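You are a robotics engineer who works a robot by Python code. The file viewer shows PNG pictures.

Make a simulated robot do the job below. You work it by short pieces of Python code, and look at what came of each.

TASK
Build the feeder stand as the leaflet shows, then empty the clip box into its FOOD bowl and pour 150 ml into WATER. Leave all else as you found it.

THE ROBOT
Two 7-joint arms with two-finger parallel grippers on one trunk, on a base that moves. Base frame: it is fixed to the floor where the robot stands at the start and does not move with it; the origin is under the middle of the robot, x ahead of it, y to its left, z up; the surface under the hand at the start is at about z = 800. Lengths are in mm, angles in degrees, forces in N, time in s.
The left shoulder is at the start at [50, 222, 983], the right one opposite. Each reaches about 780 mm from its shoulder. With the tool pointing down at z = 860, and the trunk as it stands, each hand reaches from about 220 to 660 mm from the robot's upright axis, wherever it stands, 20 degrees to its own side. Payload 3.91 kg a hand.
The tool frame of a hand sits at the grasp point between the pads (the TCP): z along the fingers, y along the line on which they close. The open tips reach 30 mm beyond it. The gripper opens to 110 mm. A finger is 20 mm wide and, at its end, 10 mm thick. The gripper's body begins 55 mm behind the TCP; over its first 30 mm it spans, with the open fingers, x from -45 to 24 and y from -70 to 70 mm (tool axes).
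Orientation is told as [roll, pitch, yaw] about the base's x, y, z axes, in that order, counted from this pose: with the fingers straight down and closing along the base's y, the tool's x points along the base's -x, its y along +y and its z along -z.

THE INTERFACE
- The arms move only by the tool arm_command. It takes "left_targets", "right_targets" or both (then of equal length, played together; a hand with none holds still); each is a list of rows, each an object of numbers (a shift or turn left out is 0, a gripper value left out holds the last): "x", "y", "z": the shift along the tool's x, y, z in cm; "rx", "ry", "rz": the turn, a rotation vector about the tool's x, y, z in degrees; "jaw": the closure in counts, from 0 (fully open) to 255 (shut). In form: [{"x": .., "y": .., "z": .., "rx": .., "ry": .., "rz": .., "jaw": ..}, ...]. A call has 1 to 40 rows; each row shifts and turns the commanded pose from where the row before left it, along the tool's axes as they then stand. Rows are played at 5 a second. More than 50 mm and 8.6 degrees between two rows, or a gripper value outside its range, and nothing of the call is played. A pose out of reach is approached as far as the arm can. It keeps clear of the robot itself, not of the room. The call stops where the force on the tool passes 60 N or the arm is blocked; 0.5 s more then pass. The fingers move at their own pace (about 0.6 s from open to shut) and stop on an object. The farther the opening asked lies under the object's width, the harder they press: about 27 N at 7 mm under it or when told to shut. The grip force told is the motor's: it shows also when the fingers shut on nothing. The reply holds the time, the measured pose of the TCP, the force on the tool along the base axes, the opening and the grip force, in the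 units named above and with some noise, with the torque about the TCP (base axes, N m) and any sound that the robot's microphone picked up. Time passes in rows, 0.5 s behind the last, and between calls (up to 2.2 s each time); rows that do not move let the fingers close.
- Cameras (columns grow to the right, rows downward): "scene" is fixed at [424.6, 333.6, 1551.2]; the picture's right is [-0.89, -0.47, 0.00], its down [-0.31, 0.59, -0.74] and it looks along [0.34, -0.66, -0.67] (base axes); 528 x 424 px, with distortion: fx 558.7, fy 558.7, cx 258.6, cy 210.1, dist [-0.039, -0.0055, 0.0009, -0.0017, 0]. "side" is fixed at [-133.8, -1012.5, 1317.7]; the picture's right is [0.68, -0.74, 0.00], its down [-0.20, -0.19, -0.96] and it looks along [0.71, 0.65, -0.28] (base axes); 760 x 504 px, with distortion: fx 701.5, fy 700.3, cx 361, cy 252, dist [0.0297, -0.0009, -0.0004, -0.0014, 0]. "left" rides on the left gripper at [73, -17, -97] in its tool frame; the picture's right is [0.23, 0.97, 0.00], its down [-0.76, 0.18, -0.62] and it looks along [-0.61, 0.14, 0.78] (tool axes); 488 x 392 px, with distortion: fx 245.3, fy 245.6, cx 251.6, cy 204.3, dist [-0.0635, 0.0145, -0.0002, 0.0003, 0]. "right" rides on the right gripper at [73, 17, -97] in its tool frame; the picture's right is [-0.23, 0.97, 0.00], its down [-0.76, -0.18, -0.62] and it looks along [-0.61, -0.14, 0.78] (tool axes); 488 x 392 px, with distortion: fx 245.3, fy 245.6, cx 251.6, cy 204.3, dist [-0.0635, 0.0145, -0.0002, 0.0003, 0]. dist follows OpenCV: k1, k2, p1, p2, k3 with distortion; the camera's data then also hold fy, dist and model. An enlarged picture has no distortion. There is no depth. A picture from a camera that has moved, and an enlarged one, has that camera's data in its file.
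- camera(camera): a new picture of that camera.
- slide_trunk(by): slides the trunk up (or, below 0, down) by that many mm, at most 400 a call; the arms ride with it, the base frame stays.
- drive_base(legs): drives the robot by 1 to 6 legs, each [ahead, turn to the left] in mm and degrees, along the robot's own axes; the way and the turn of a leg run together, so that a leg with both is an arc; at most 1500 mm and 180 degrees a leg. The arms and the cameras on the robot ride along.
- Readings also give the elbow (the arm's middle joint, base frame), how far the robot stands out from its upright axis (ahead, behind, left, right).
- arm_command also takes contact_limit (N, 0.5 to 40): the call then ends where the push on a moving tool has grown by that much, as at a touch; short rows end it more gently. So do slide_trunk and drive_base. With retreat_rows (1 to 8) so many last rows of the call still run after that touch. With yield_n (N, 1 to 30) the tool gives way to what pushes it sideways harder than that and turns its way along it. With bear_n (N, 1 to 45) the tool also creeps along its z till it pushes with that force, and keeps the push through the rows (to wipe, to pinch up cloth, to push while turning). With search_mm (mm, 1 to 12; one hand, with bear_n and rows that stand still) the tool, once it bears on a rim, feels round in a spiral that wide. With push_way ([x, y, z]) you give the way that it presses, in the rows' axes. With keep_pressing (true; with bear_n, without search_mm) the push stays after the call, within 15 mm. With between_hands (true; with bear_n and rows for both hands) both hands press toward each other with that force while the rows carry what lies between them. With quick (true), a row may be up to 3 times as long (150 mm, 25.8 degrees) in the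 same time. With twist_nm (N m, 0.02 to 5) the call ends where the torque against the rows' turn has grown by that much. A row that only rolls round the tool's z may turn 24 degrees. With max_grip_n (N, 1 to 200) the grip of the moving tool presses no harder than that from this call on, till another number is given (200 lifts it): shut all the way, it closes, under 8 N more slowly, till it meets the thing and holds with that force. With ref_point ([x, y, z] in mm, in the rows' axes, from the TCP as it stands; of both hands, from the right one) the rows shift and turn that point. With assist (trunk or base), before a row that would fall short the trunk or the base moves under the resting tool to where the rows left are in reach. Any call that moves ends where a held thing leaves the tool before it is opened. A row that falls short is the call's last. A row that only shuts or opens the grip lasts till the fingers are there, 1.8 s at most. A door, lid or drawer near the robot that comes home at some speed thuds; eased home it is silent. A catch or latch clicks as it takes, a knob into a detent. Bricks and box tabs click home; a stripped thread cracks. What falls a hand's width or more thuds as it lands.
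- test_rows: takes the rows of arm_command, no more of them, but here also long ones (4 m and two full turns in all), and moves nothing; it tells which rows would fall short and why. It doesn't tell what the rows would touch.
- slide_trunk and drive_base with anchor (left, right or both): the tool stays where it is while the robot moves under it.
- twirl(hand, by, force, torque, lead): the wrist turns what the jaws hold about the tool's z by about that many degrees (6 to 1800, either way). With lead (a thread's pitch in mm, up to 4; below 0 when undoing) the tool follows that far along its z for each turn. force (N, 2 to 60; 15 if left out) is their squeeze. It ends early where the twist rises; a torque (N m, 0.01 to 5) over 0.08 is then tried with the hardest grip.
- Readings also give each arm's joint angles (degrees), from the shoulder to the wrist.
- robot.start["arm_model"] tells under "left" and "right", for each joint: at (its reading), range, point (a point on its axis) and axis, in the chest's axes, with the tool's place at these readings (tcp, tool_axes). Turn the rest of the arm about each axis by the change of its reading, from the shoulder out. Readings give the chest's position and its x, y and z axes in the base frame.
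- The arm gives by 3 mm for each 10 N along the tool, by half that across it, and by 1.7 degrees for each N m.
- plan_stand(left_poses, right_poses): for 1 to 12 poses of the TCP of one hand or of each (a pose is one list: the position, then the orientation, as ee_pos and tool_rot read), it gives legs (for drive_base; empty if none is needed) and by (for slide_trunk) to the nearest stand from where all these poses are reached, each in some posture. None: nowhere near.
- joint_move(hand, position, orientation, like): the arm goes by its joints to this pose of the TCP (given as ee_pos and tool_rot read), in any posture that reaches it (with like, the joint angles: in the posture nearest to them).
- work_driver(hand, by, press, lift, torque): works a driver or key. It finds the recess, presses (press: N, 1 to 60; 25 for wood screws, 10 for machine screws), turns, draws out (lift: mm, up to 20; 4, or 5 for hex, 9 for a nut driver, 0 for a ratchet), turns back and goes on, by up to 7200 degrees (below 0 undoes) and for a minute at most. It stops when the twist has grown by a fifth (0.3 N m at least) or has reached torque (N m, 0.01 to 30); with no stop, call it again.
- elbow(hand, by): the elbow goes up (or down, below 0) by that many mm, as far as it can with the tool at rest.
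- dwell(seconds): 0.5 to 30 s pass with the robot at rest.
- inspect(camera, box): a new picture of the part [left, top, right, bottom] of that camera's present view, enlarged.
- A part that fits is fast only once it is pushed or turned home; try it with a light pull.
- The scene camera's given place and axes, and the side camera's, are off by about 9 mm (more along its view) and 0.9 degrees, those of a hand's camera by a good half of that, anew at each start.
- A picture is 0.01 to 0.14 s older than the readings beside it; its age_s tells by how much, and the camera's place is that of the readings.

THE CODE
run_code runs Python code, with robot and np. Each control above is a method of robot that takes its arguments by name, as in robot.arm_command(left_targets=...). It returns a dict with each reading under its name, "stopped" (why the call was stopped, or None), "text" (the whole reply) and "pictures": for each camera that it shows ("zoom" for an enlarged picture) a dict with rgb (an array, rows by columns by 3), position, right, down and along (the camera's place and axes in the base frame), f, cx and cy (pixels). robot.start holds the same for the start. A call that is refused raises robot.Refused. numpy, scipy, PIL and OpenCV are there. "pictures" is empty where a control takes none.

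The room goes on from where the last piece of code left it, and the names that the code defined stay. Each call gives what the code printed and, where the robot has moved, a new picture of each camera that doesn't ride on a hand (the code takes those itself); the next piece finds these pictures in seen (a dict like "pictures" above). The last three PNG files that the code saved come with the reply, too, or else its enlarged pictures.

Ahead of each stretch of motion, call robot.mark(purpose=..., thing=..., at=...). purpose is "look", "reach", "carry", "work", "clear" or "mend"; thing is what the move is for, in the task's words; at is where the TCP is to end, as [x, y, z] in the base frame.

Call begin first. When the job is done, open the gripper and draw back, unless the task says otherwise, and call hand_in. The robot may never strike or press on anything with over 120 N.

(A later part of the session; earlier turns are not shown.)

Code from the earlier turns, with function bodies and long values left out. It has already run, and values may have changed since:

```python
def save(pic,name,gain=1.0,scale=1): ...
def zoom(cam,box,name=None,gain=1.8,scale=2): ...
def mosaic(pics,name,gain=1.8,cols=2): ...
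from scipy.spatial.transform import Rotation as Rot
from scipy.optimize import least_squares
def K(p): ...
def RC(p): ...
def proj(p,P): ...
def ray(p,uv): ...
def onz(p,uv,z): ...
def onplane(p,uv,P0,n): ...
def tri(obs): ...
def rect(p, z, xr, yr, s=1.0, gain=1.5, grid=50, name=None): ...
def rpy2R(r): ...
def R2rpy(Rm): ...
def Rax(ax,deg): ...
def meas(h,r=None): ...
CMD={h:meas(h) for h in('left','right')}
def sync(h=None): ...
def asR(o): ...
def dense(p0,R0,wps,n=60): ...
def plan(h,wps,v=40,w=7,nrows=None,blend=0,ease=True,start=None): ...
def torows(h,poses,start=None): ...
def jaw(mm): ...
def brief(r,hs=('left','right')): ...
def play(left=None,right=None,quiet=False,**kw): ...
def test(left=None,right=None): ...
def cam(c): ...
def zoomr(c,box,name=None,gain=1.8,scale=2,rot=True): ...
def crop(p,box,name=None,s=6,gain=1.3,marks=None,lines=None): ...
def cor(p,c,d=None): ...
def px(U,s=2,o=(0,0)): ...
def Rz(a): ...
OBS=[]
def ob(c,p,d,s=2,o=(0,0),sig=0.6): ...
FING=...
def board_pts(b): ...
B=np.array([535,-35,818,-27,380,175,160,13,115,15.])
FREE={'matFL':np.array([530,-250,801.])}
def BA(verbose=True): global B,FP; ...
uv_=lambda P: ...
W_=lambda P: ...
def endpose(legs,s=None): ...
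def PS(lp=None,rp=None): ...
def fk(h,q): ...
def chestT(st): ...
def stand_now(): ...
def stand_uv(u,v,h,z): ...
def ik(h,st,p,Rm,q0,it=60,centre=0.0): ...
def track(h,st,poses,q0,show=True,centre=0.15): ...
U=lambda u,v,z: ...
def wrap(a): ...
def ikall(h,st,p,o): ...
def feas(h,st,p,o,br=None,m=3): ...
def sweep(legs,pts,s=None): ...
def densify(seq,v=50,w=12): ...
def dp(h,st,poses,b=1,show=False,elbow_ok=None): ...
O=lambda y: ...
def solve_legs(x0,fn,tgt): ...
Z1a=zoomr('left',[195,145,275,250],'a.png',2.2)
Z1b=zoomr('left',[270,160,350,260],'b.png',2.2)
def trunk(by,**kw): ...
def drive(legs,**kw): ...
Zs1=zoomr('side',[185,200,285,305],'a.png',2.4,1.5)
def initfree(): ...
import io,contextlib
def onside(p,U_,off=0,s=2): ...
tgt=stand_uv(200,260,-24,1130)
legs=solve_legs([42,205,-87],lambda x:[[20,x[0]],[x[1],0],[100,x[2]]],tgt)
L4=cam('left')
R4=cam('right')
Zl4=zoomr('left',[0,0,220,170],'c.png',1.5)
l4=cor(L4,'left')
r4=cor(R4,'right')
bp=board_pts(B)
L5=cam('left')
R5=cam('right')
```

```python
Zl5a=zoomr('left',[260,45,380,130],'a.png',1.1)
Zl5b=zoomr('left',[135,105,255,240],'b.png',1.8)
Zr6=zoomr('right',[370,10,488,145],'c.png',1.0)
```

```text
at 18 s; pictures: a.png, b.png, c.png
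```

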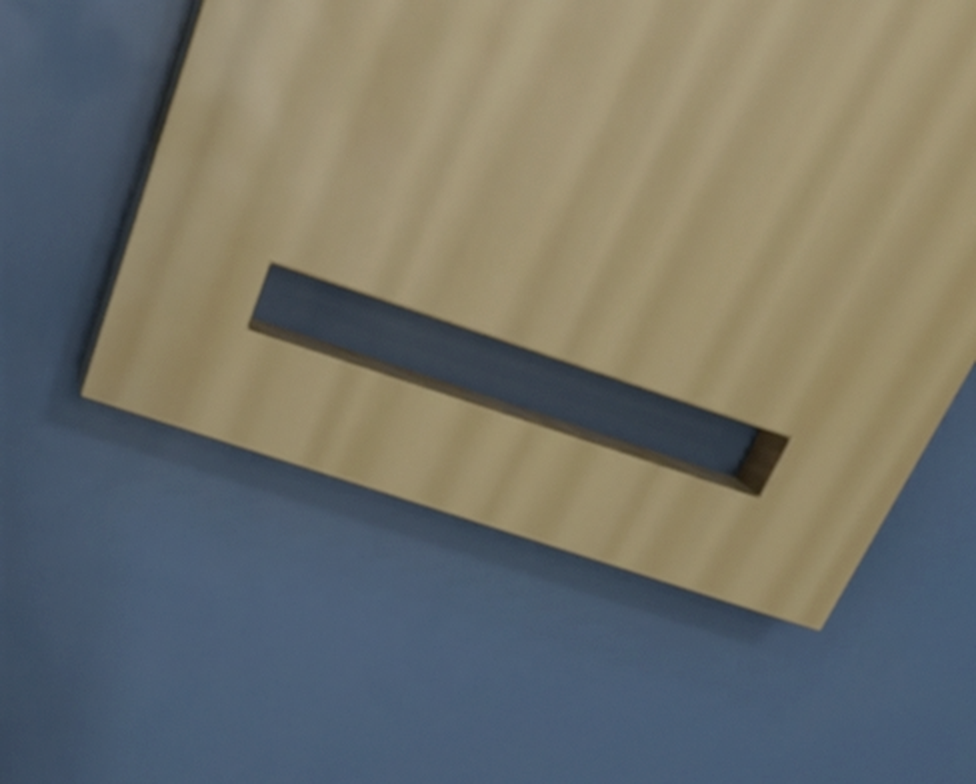

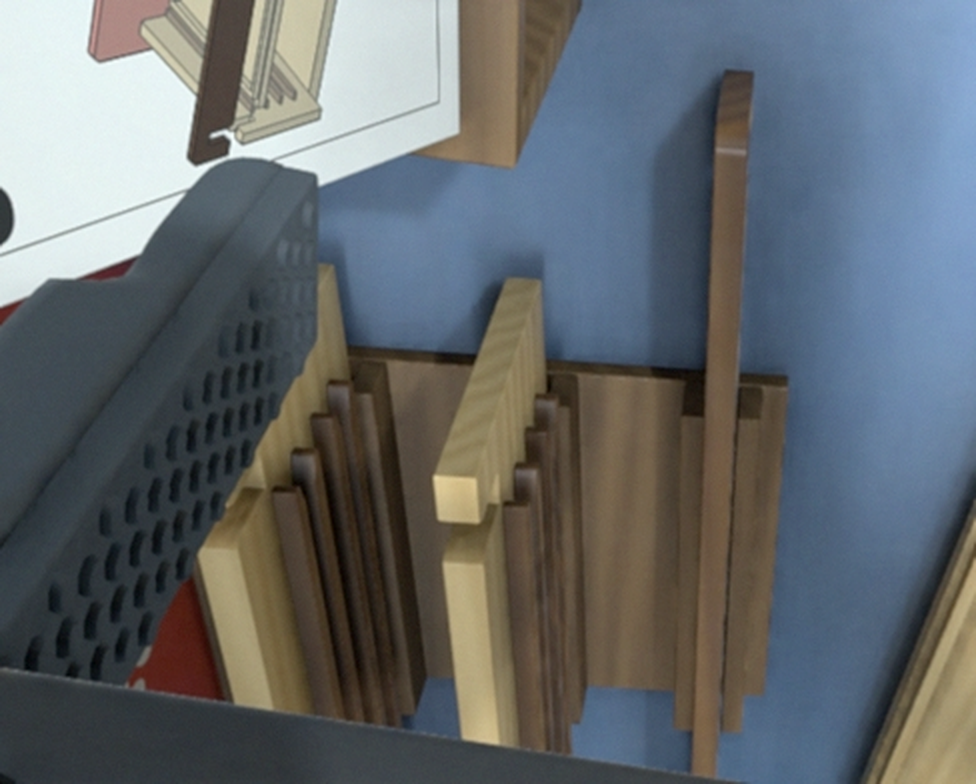

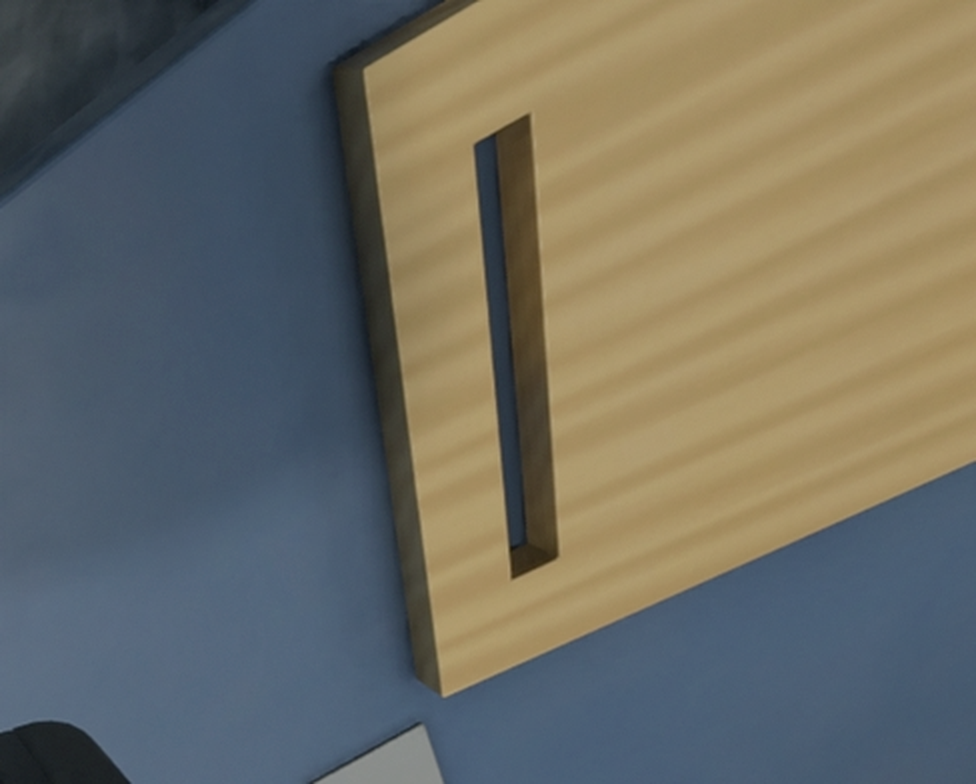

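```python
Zs4=zoomr('side',[205,195,305,300],'a.png',2.4,1.5)
zoomr('right',[0,160,200,360],'b.png',1.6)
Zs5=zoomr('side',[205,100,305,170],'c.png',2.4,1.5); p5=meas('left')
```

```text
at 18 s; pictures: a.png, b.png, c.png
```

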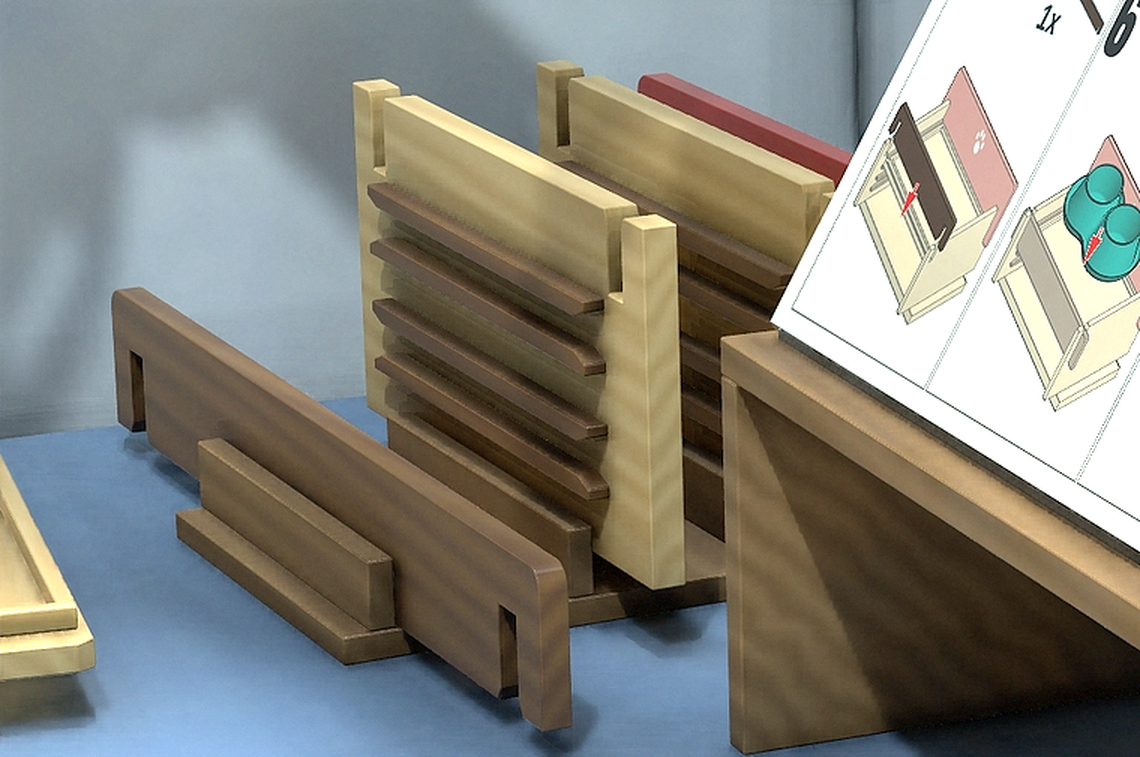

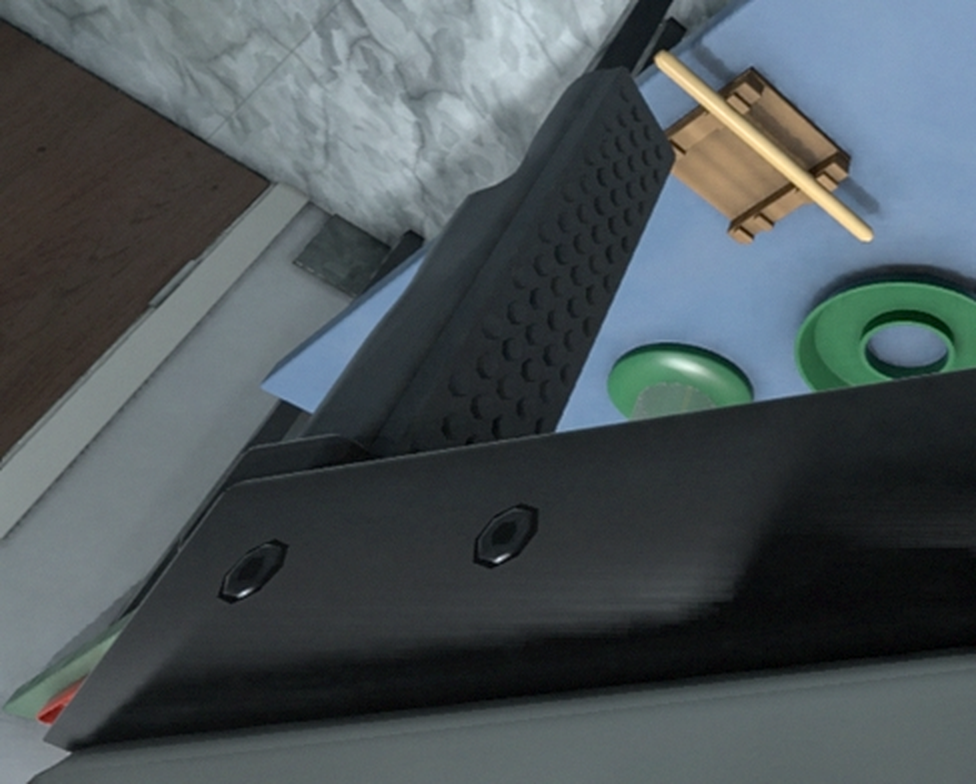

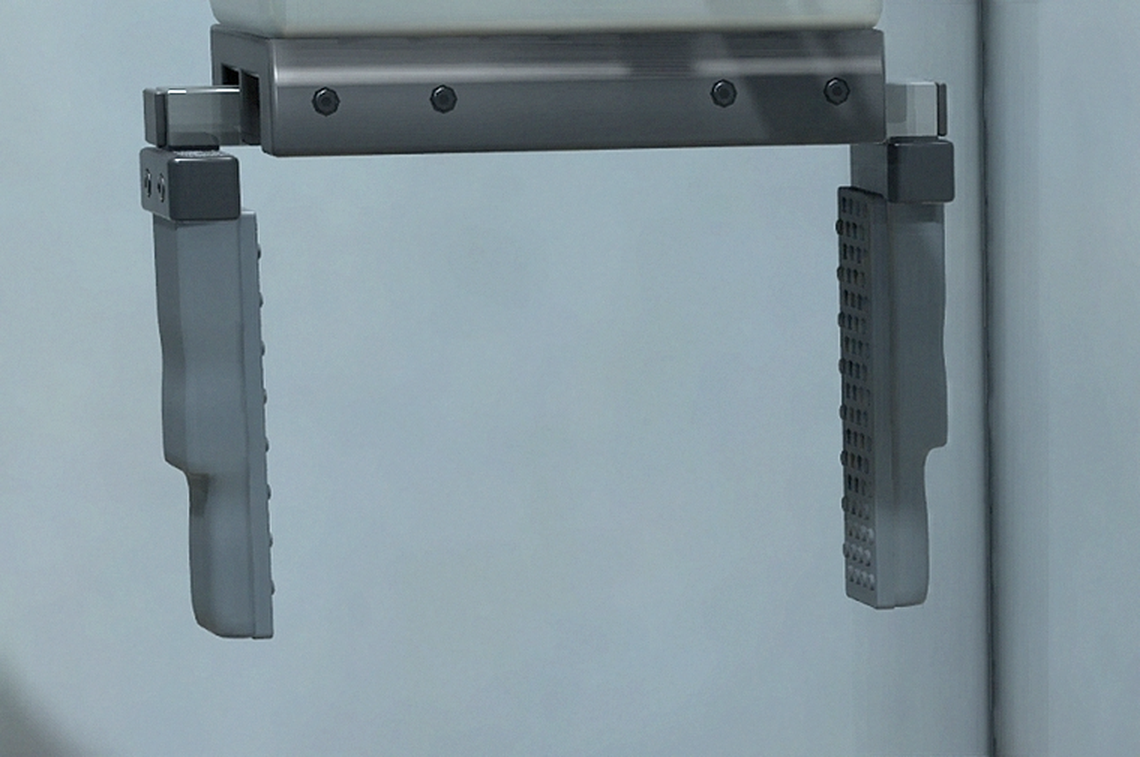

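```python
ob('left',Zl5a,{'bBL':(81,396),'bFL':(821,631),'sLBi':(271,263),'sLBo':(247,328),'sLFi':(790,437),'sLFo':(760,496)},sig=0.8)
ob('left',Zl5b,{'s1TRf':(476,477),'s1TRb':(435,475),'s1BRf':(542,280),'s1BRb':(506,278),'s2BRf':(333,265),'rBRf':(753,72),'rBRb':(723,70),'kFRb':(788,376)},sig=1.0)
ob('left',Z1a,{'s2BRf':(391,415)},sig=1.0)
ob('right',Zr6,{'bFR':(364,68),'bBR':(443,697),'sRFo':(473,145),'sRFi':(531,113),'sRBo':(511,580),'sRBi':(559,557),'matFL':(422,724)},sig=0.8)
ob('side',Zs4,{'s1TLf':(352,83),'s1TLb':(385,80),'s1TRf':(644,229),'s1TRb':(677,224),'s1BRf':(654,590),'s1BRb':(686,584),'s2TLf':(537,63),'rBRf':(542,731),'rBRb':(571,725),'kFRb':(346,665),'kFLb':(177,538)},s=1.5,sig=1.0)
FING+=[('side',Zs5,p5,(1,1),px((272,638),1.5)),('side',Zs5,p5,(1,-1),px((878,608),1.5)),('side',Zs5,p5,(-1,-1),px((846,595),1.5))]
def runBA(keys=None,thr=1.6):
    initfree()
    with contextlib.redirect_stdout(io.StringIO()) as f: BA()
    o=f.getvalue().split('\n'); print('\n'.join(l for l in o[:-2] if not l.startswith('{')))
    big=[s for s in o[-2].split('; ') if max(abs(float(a)) for a in s[s.index('[')+1:-1].split())>thr]; print('big:',big)
    for k in sorted(FREE):
        if keys is None or k.startswith(keys): print(k,FREE[k],uv_(FREE[k]))
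runBA(('s1','s2','r'))
```

```text
left [ 0.23 -0.09 -0.44 -3.12  4.19 -7.65] +- [0.07 0.05 0.06 0.38 0.51 0.74]
right [ 0.02 -0.56 -0.31  3.13 -0.11 -0.5 ] +- [0.12 0.1  0.09 0.38 0.58 0.92]
scene [-0.62  0.1   0.09 -1.41 -2.98  1.3 ] +- [0.37 0.34 0.25 5.89 6.46 2.73]
side [-0.16  0.3   0.47  0.31 -5.23 -1.  ] +- [0.07 0.05 0.06 1.25 1.77 1.95]
B [532.15 -32.01 817.36 -26.82 399.36 179.74 171.36  12.62 120.97  15.26] +- [0.23 0.27 0.75 0.04 0.38 0.38 0.17 0.23 0.28 0.74]
FP [ 9.62 55.71 30.19]
cost 32.828151345786296 307
big: ['side matFL [-3.9  1.2]', 'side s1TRf [2.2 0.6]', 'side kFRb [1.8 0. ]', 'side dBRi [-1.7  1.4]', 'left dFR [ 1.3 -2.7]', 'side s2TLf [-2.8  1. ]', 'side s1TLf [-2.3 -1.5]', 'side s1TLb [-4. -1.]', 'side s2TLf [-2.9  1. ]', 'side rBRf [1.8 0.4]', 'side rBRb [2.4 0.2]', 'left fing [-2.2  0.7]', 'left fing [-4.1 -0.5]', 'left fing [-2.1 -4.3]', 'right fing [-0.2 -1.9]', 'right fing [0.6 2.1]', 'side fing [ 1.8 -0.4]']
rBRb [773.  146.2 808.7] [681.9 392.4 808.7]
rBRf [763.7 149.  808.4] [672.2 391.9 808.4]
redBRf [965.5  94.6 808.6] [880.6 406.9 808.6]
s1BRb [860.6 196.7 822.4] [748.  468.9 822.4]
s1BRf [849.3 200.6 822. ] [736.1 468.8 822. ]
s1TLb [923.7 437.1 942.8] [728.5 716.6 942.8]
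s1TLf [911.9 439.  943.5] [716.8 714.5 943.5]
s1TRb [860.3 196.6 941.9] [747.8 468.6 941.9]
s1TRf [849.5 199.7 941.3] [736.5 468.1 941.3]
s2BRf [917.3 181.2 821.8] [806.6 472.9 821.8]
s2TLf [980.5 421.9 941.6] [787.1 721.  941.6]
at 18 s; pictures: none, as the robot has not moved
```

```python
c1=(FREE['s1TRf']+FREE['s1TRb']+FREE['s1TLf']+FREE['s1TLb'])/4; y1=75.1
BY=B[3]; BC=B[:3].copy(); bpos=lambda a,b,z: np.r_[(BC+Rz(BY)@np.array([a,b,0]))[:2],z]
sR=bpos(0,-B[6],940.4); sL=bpos(0,B[6],940.4); print(c1,sR,sL)
g1=np.array([c1[0],c1[1],945.])
full=[(g1+[0,0,55],O(y1)),(g1,O(y1)),(g1+[0,0,85],O(y1)),(U(640,500,1030),O(70)),(U(560,250,1005),O(25)),(sR+[0,0,35],O(BY)),(sR,O(BY))]
t=test(left=plan('left',full,v=48,w=8.4,ease=False))
```

```text
[886.4 318.1 942.4] [ 454.8 -184.9  940.4] [609.5 120.9 940.4]
every row is in reach
at 18 s; pictures: scene, side
```

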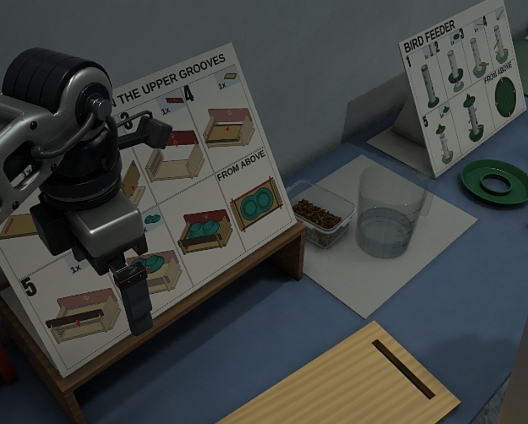

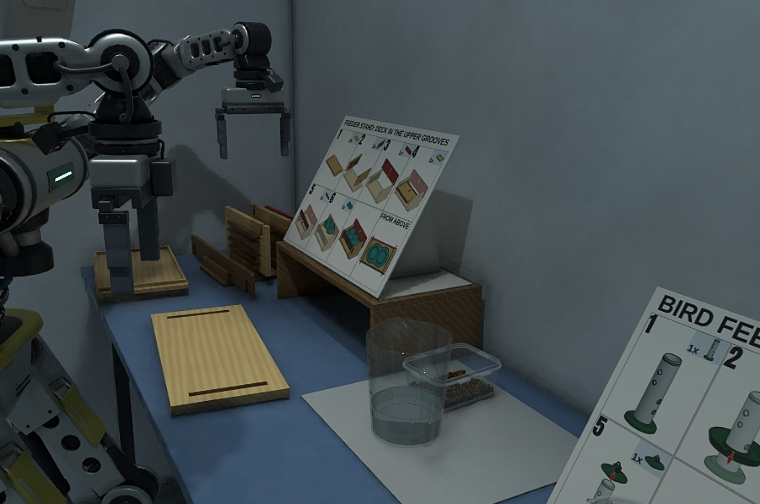

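```python
robot.mark(purpose='reach',thing='first side panel',at=[float(a) for a in g1])
pl=plan('left',[(g1+[-8,-25,85],O(y1),jaw(42)),(g1+[0,0,45],O(y1),jaw(42))],blend=0.8)
r=play(left=pl)
L6=cam('left'); l6=cor(L6,'left')
def seg(p,A,Bp,n=12): return proj(p,np.linspace(A,Bp,n))
def panel_lines(p,c,yaw,Ln=250,th=12,H=120):
    Rm=Rz(yaw); P=lambda a,b,z:c+Rm@np.array([a,b,z])
    return [seg(p,P(-Ln/2,s*th/2,0),P(Ln/2,s*th/2,0),40) for s in(1,-1)]+[seg(p,P(e*Ln/2,-th/2,0),P(e*Ln/2,th/2,0)) for e in(1,-1)]
c2=(FREE['s2BRf']+FREE['s2TLf'])/2+Rz(y1)@np.array([0,-6,0]); c2[2]=942
crop(L6,[0,0,488,300],'a.png',2.5,1.6,lines=panel_lines(l6,c1,y1)+panel_lines(l6,c2,y1))
Z6=zoomr('left',[0,0,260,230],'b.png',1.8)
```

```text
t 20.0 stopped: None base [280.6, 183.3, -43.2] chest z 1127.9
  left [887.1, 318.8, 989.7] [-0.2, 0.0, 75.0] F [0.2, -1.0, -0.7] T [0.0, 0.03, -0.01] w 42.3 0.0 
     q [135.4, 91.4, -124.6, 96.1, -90.0, 100.7, -56.7] elb [682.4, 516.2, 1126.1]
   left joints allow a turn about the tool's z of : [110.0, -220.0]
at 20 s; pictures: scene, side, a.png, b.png
```

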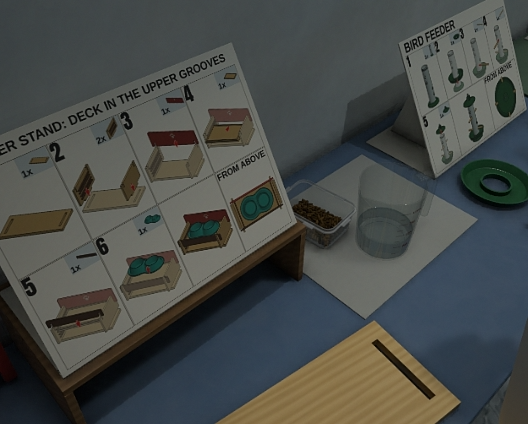

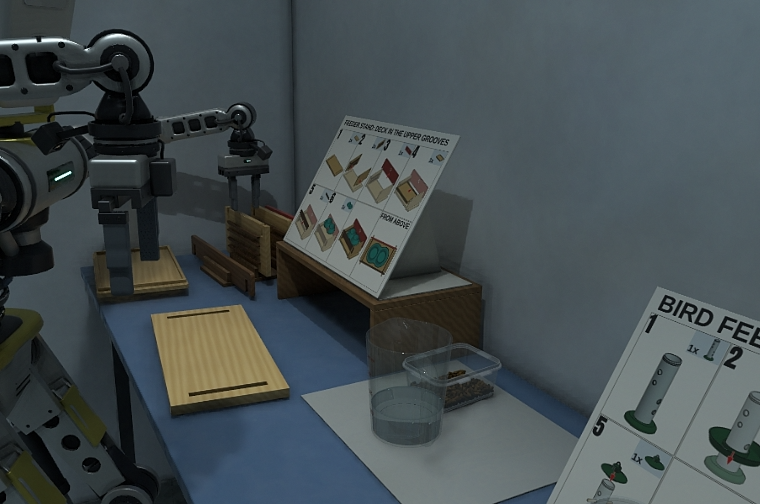

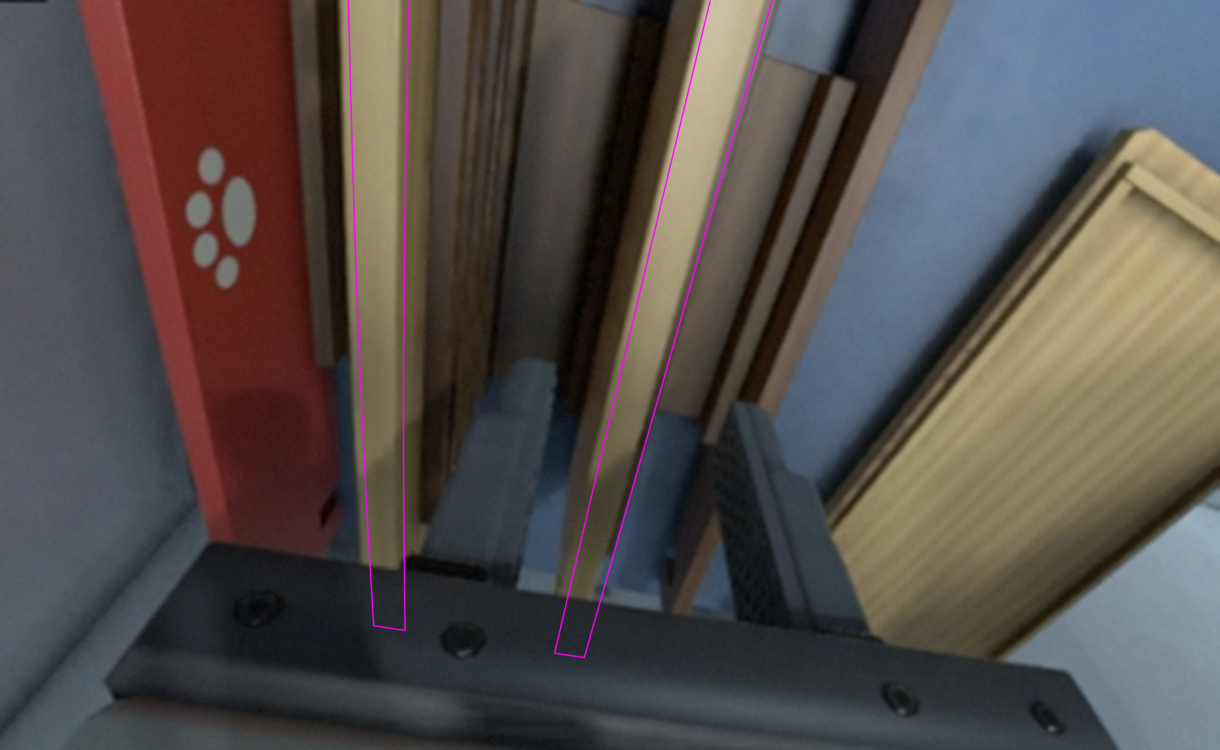

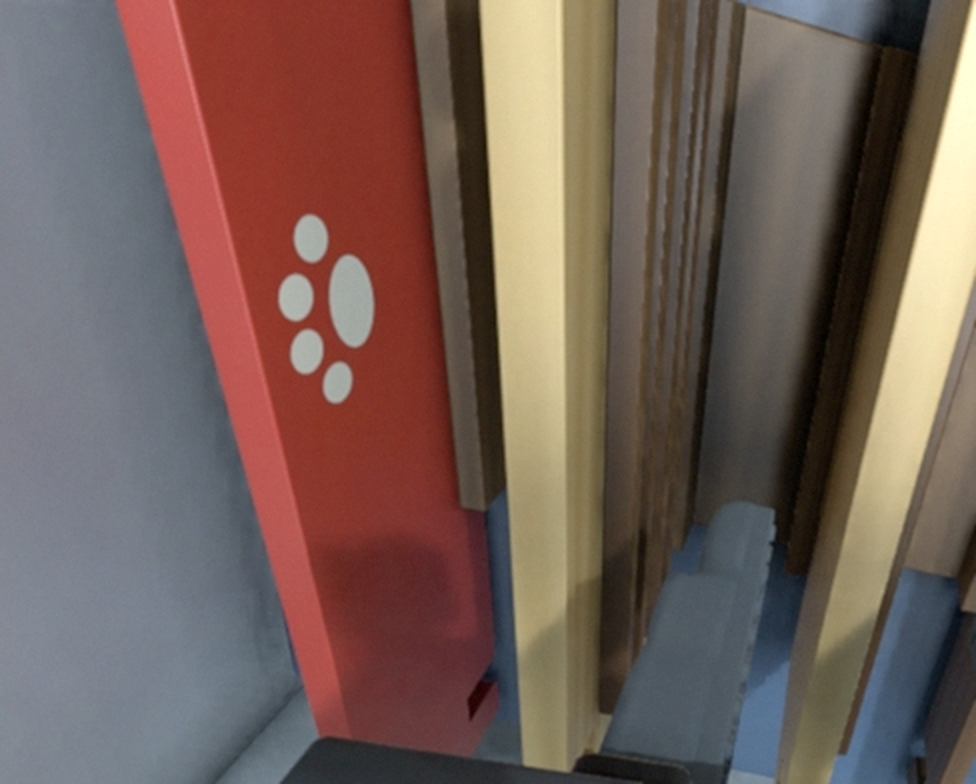

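```python
def fuse(h,k=0.5):
    p,Rm=meas(h); c,C=CMD[h]
    CMD[h]=(c+k*(p-c),C@Rot.from_rotvec(k*Rot.from_matrix(C.T@Rm).as_rotvec()).as_matrix())
fuse('left')
y1=74.8; g1=np.r_[(c1+W_([0.7,0,0]))[:2],945.]
pl=plan('left',[(g1,O(y1))],v=25)
pl+=[(g1,rpy2R(O(y1)),255)]
r=play(left=pl)
G1=meas('left')
Z7=zoomr('left',[150,0,400,260],'a.png',1.6)
Zs6=zoomr('side',[205,165,305,290],'b.png',2.4,1.5)
```

```text
t 21.5 stopped: None base [280.6, 183.3, -43.2] chest z 1127.9
  left [888.1, 316.7, 945.3] [-0.2, -0.1, 74.9] F [0.3, 1.0, 1.6] T [-0.02, -0.02, -0.07] w 11.9 27.6 
     q [130.0, 92.3, -127.2, 97.0, -91.3, 92.8, -56.5] elb [682.9, 518.2, 1122.4]
   left joints allow a turn about the tool's z of : [110.0, -220.0]
at 22 s; pictures: scene, side, a.png, b.png
```

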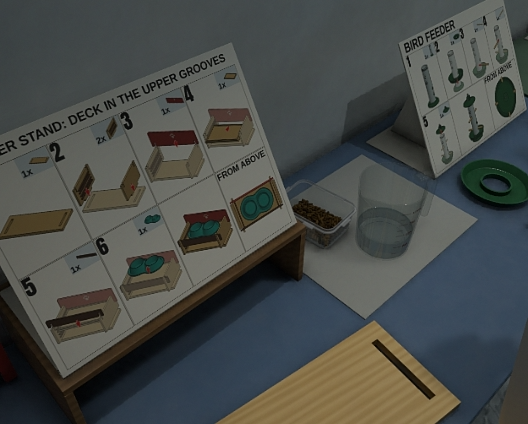

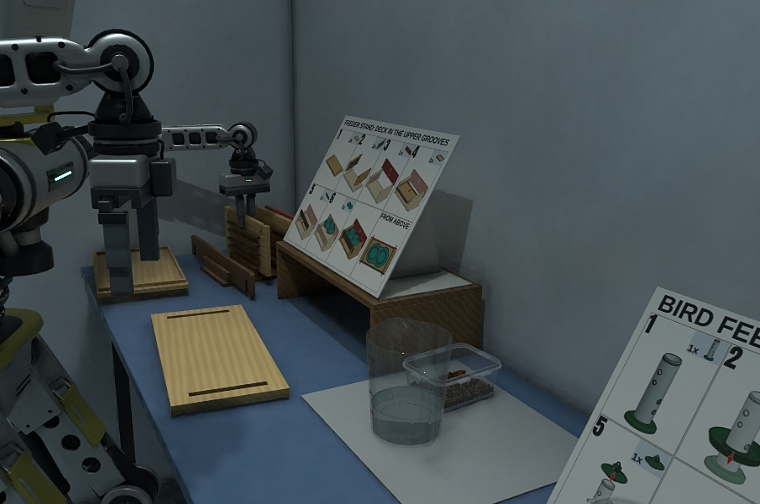

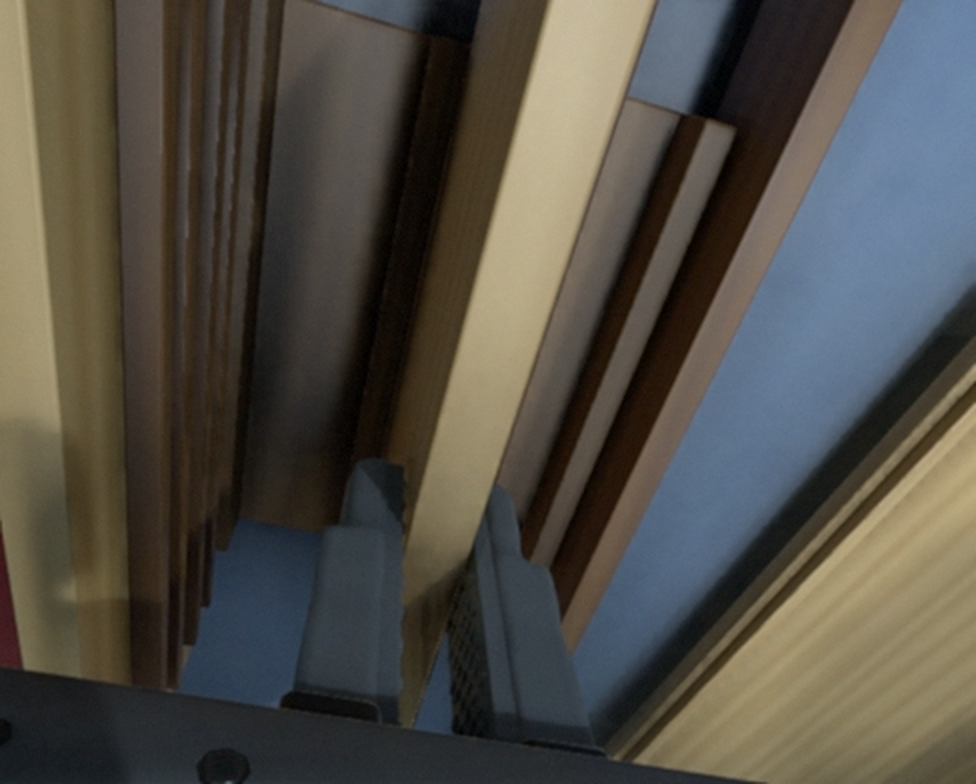

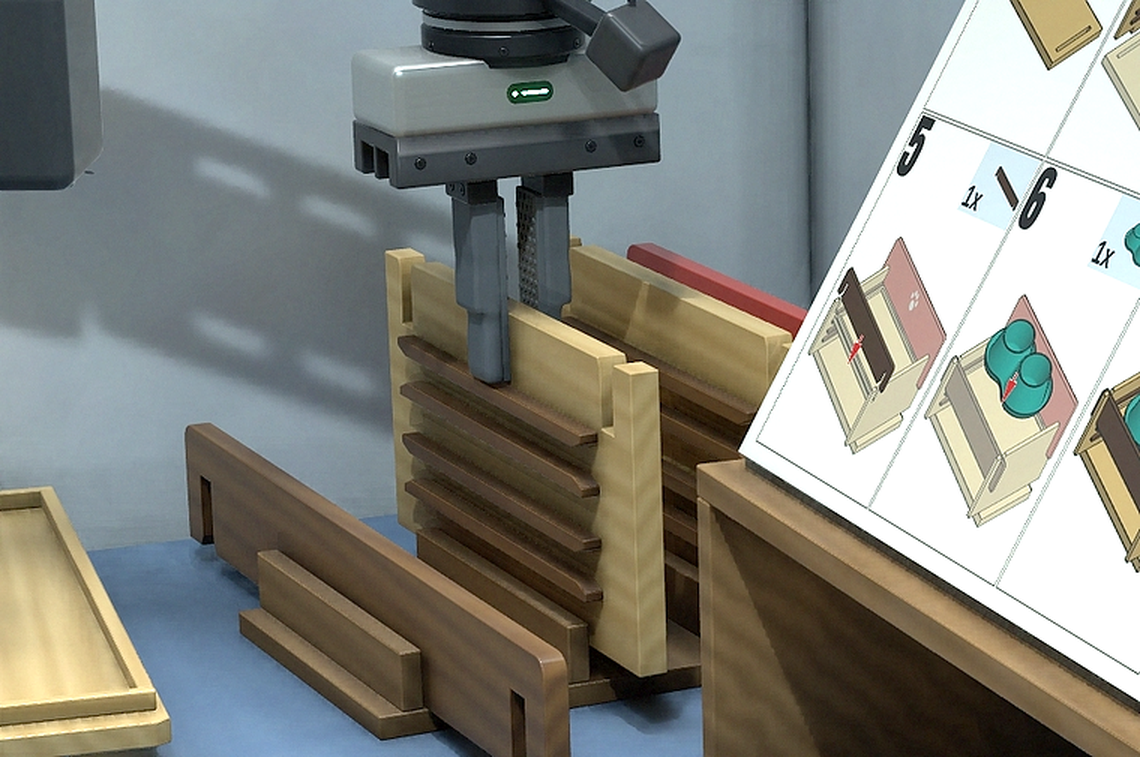

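```python
robot.mark(purpose='carry',thing='first side panel to the right slot',at=[float(a) for a in sR])
pl=plan('left',[(g1+[0,0,40],O(y1))],v=14,ease=False)
pl+=plan('left',[(g1+[0,0,95],O(y1)),(U(640,500,1035),O(70)),(U(560,250,1010),O(25)),(sR+[0,0,40],O(BY)),(sR+[0,0,24],O(BY))],v=36,w=7,blend=0.7,start=pl[-1][:2])
print(len(pl)); r=play(left=pl)
P1=meas('left')
Za1=zoomr('scene',[310,230,490,424],'a.png',1.8)
Zb1=zoomr('side',[130,270,330,425],'b.png',1.8,1.5)
Zc1=zoomr('right',[350,0,488,160],'c.png',1.3)
```

```text
26
t 27.1 stopped: None base [280.6, 183.3, -43.2] chest z 1127.7
  left [454.4, -185.8, 965.8] [-0.3, 0.1, -26.8] F [-0.1, 0.1, -3.2] T [0.02, -0.01, -0.02] w 11.9 27.2 
     q [103.7, -13.6, -100.3, 72.1, -73.0, 81.4, -80.3] elb [609.7, 53.8, 1194.1]
   left joints allow a turn about the tool's z of : [90.0, -210.0]
at 27 s; pictures: scene, side, a.png, b.png, c.png
```

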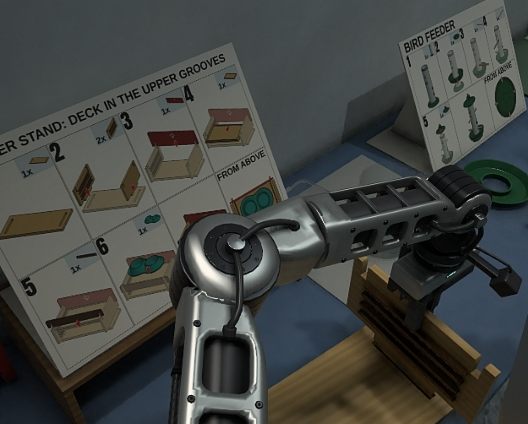

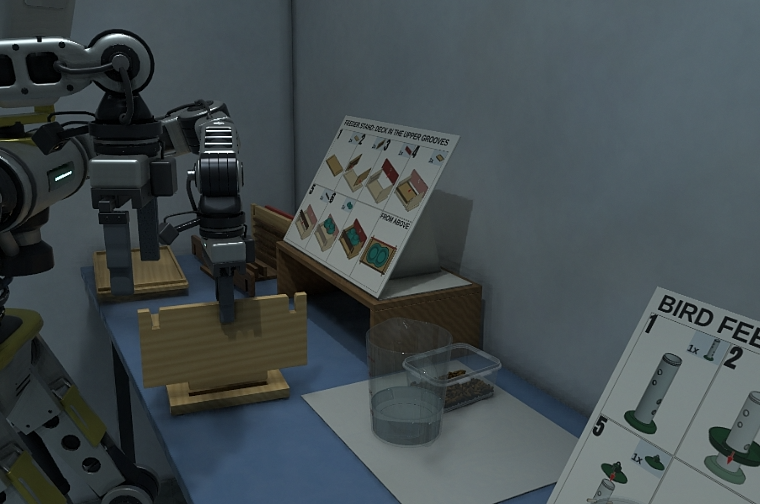

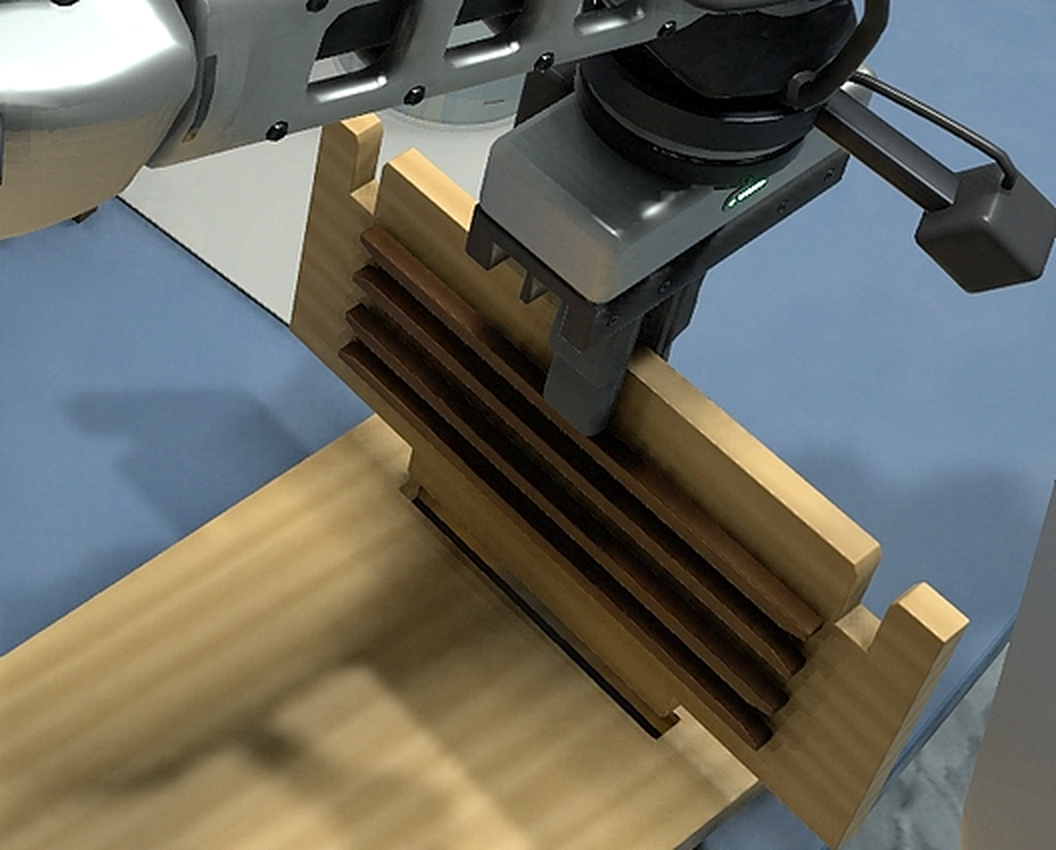

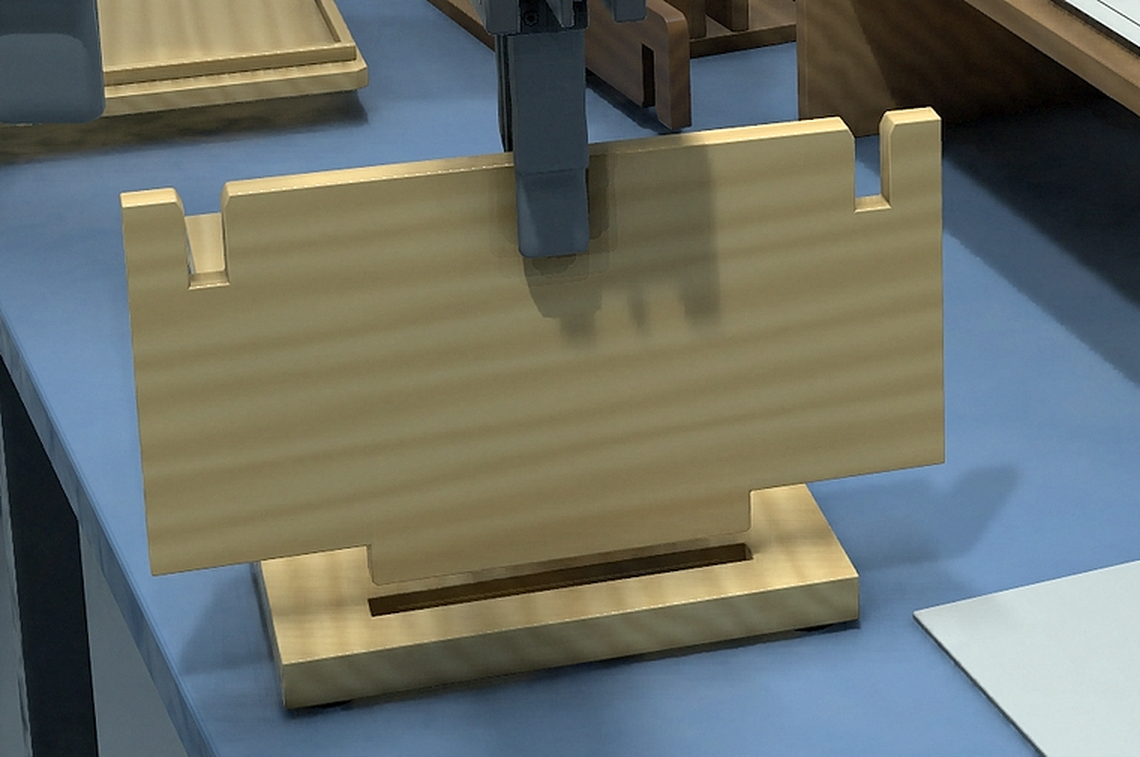

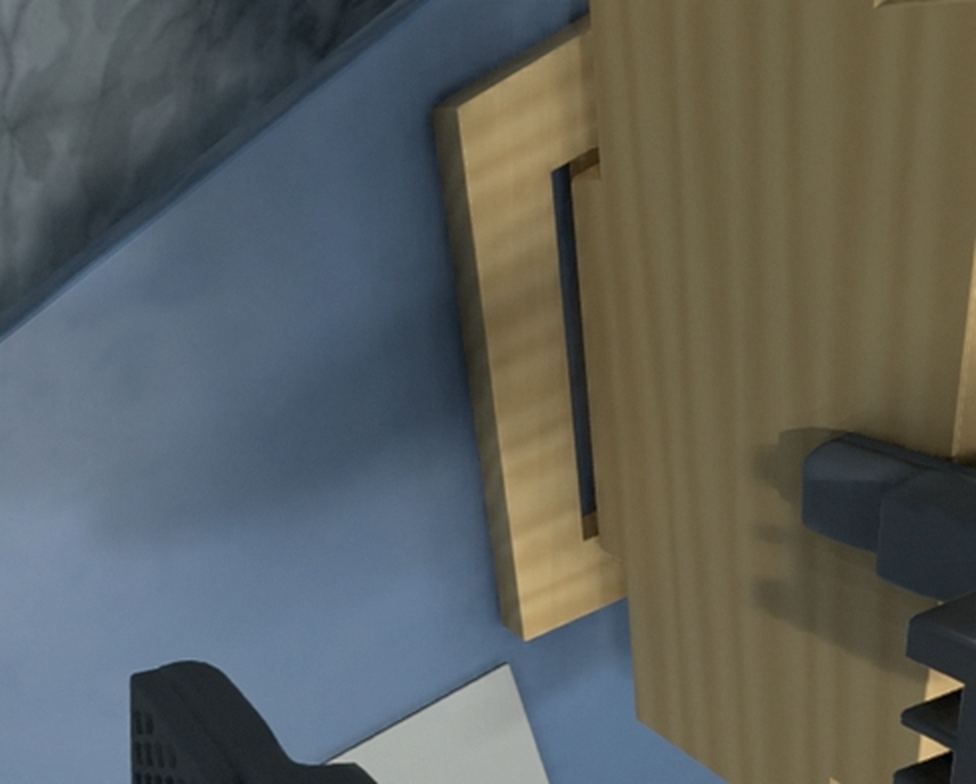

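```python
def fitpose(obs,model,x0,prior=None,show=True):
    """obs: (cam,pic,key,uv); model(x)->dict of world points"""
    def res(x):
        P=model(x); r=[]
        for c,p,k,uv in obs: r+=list((proj(cor(p,c),P[k])[0]-uv)/np.hypot(0.8,p['f']*0.0004))
        if prior is not None: r+=list((x-np.array(x0))/np.array(prior))
        return np.array(r)
    s=least_squares(res,np.array(x0,float),loss='soft_l1'); sd=np.sqrt(np.diag(np.linalg.pinv(s.jac.T@s.jac)))
    if show:
        with np.printoptions(precision=2): print('x',s.x,'\nsd',sd,'\nres',np.round(s.fun,1))
    return s.x
def mk(c,p,d,s=2,o=(0,0)): return [(c,p,k,px(U_,s,o)) for k,U_ in d.items()]
def side_model(x):
    a,b,z,r,pt,yw,Ln,H,Tl,th=x; Rm=Rz(BY)@Rot.from_euler('xyz',[r,pt,yw],degrees=True).as_matrix(); c=bpos(a,b,z); P={}
    for f,sa in(('F',-1),('B',1)):
        for s,sb in(('r',-1),('l',1)):
            P['T'+f+s]=(sa*Ln/2,sb*th/2,H); P['S'+f+s]=(sa*Ln/2,sb*th/2,0); P['t'+f+s]=(sa*Tl/2,sb*th/2,0)
    return {k:c+Rm@np.array(v) for k,v in P.items()}
o=mk('side',Zb1,{'TFr':(121,206),'TBr':(941,119),'SFr':(152,575),'SBr':(945,462),'tFr':(369,545),'tBr':(751,491)},1.5)+mk('scene',Za1,{'TFl':(945,643),'TFr':(970,621),'SBl':(290,325)})+mk('right',Zc1,{'SBr':(637,717)})
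x=fitpose(o,side_model,[0,-171.4,842,0,0,0,250,120,120,12],[5,5,5,1,1,1,2,1,2,.2])
print('slot in side zoom',(proj(cor(Zb1,'side'),[bp[k] for k in('sRFi','sRFo','sRBi','sRBo')])+.5)*1.5,'seen (368,598),(372,617),(745,543),(752,558)')
print('tcp in board frame',Rz(BY).T@(P1[0]-BC))
```

```text
x [   0.23 -171.52  841.88    0.55   -0.05   -0.53  250.02  119.73  120.26   11.94] 
sd [0.29 0.89 0.45 0.76 0.19 0.38 0.62 0.75 0.81 0.21] 
res [-1.1  1.1 -0.3 -0.5 -0.7  0.4  0.1  0.  -0.3 -0.2 -0.4 -0.6 -1.5 -0.8 -0.2 -0.6 -0.6  1.6 -0.8  1.7  0.  -0.  -0.   0.5 -0.  -0.5  0.  -0.3  0.1 -0.3]
slot in side zoom [[368.2 601. ]
 [373.1 618.5]
 [744.9 543.7]
 [753.4 560.1]] seen (368,598),(372,617),(745,543),(752,558)
tcp in board frame [   0.  -172.3  148.4]
at 27 s; pictures: none, as the robot has not moved
```

```python
robot.mark(purpose='work',thing='first side panel into the right slot',at=[float(a) for a in sR])
p,Rm=CMD['left']
pl=plan('left',[(p+[0.1,0.3,-27],Rz(0.15)@Rm)],v=3,ease=False)
r=play(left=pl,contact_limit=8)
Zb2=zoomr('side',[130,270,330,425],'b.png',1.8,1.5)
```

```text
t 29.4 stopped: None base [280.6, 183.3, -43.2] chest z 1127.9
  left [455.8, -185.1, 940.8] [-0.4, 0.0, -26.7] F [0.7, -0.2, 2.1] T [-0.01, 0.01, -0.02] w 11.9 26.9 
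     q [102.1, -13.6, -103.1, 73.1, -73.9, 78.1, -79.8] elb [612.0, 55.4, 1181.1]
   left joints allow a turn about the tool's z of : [90.0, -220.0]
at 29 s; pictures: scene, side, b.png
```

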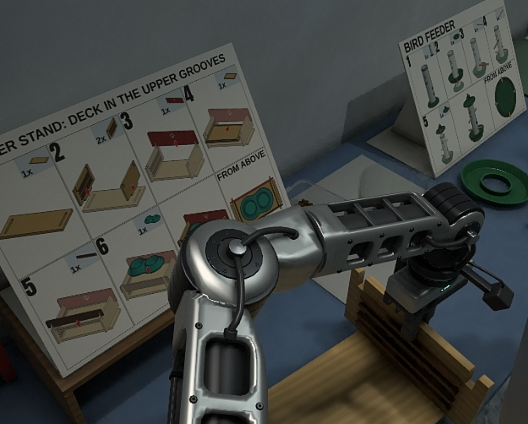

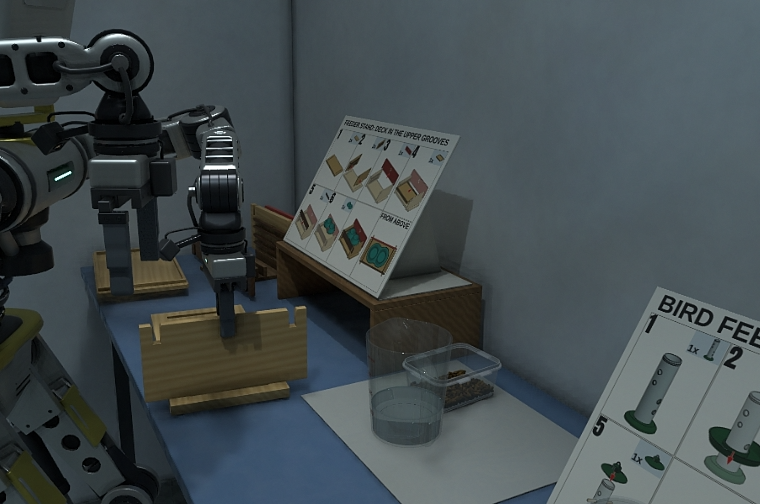

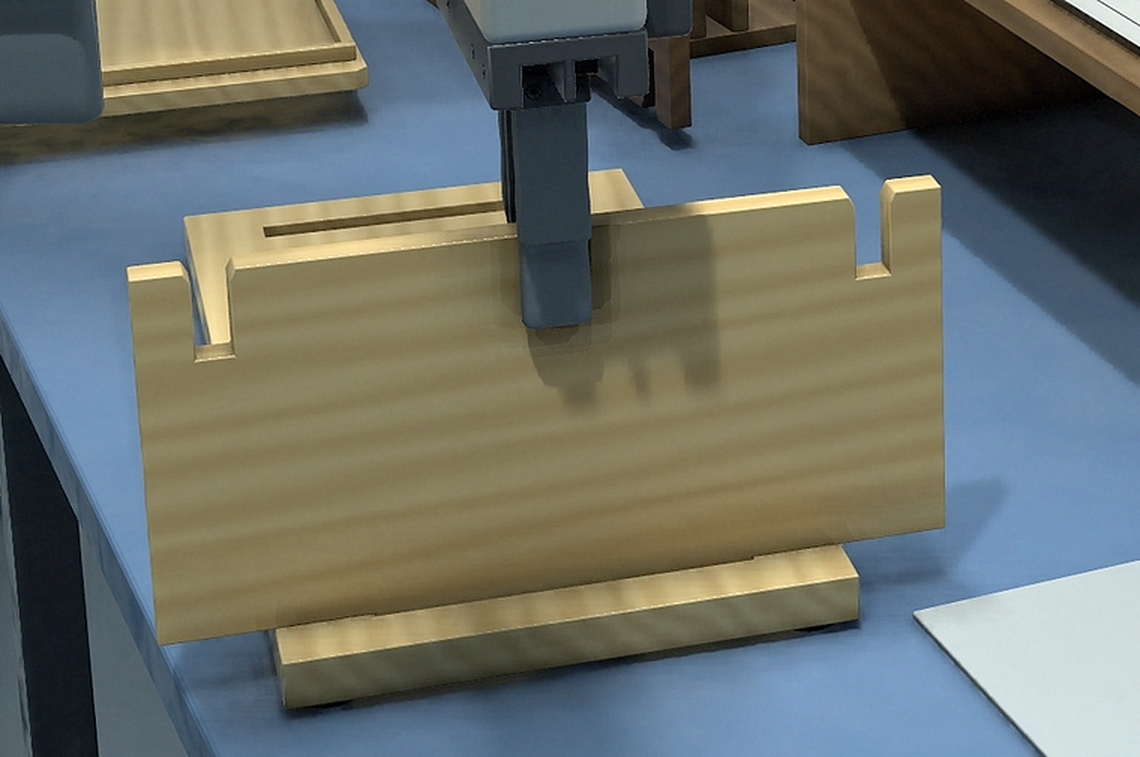

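```python
still=lambda h,n:[(CMD[h][0],CMD[h][1],None)]*n
r=play(left=still('left',5),bear_n=20)
print(r['text'])
Zb3=zoomr('side',[155,365,305,420],'b.png',1.8,1.5)
```

```text
resync left err 3.6 0.2
t 30.6 stopped: None base [280.6, 183.3, -43.2] chest z 1128.1
  left [455.6, -185.6, 940.8] [-0.2, 0.0, -26.7] F [0.6, 0.1, 18.6] T [0.16, -0.02, -0.04] w 11.9 26.7 
     q [101.9, -13.9, -103.1, 72.4, -73.8, 78.5, -80.1] elb [607.8, 51.5, 1181.6]
   left_mean force : [0.01, 0.39, 14.89]
   right_mean force : [0.18, 0.1, -0.05]
   left joints allow a turn about the tool's z of : [90.0, -220.0]
clock: 30.6
left_ee_pos: [455.6, -185.6, 940.8]
left_tool_rot: [-0.2, 0.0, -26.7]
left_force: [0.6, 0.1, 18.6]
left_mean force: [0.01, 0.39, 14.89]
left_wrist_torque: [0.16, -0.02, -0.04]
left_grip_width: 11.9
left_gripper_force: 26.7
left_joint angles: [101.9, -13.9, -103.1, 72.4, -73.8, 78.5, -80.1]
left_elbow: [607.8, 51.5, 1181.6]
right_ee_pos: [227.7, -348.1, 1121.6]
right_tool_rot: [0.0, -0.1, -43.4]
right_force: [0.7, 0.1, -0.3]
right_mean force: [0.18, 0.1, -0.05]
right_wrist_torque: [0.0, 0.0, 0.02]
right_grip_width: 110.2
right_gripper_force: 0.1
right_joint angles: [9.4, 120.0, 3.4, 105.2, 122.2, -94.3, 14.8]
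right_elbow: [-17.5, -197.1, 1278.7]
left joints allow a turn about the tool's z of: [90.0, -220.0]
trunk travel left (down, up): [-369.0, 114.0]
robot x, y, heading: [280.6, 183.3, -43.2]
stands out: [428.0, 293.0, 293.0, 548.0]
chest position: [277.5, 182.1, 1128.1]
chest axes: [[0.7282, -0.6854, 0.0011], [0.6854, 0.7282, -0.0004], [-0.0005, 0.0011, 1.0]]
at 31 s; pictures: scene, side, b.png
```

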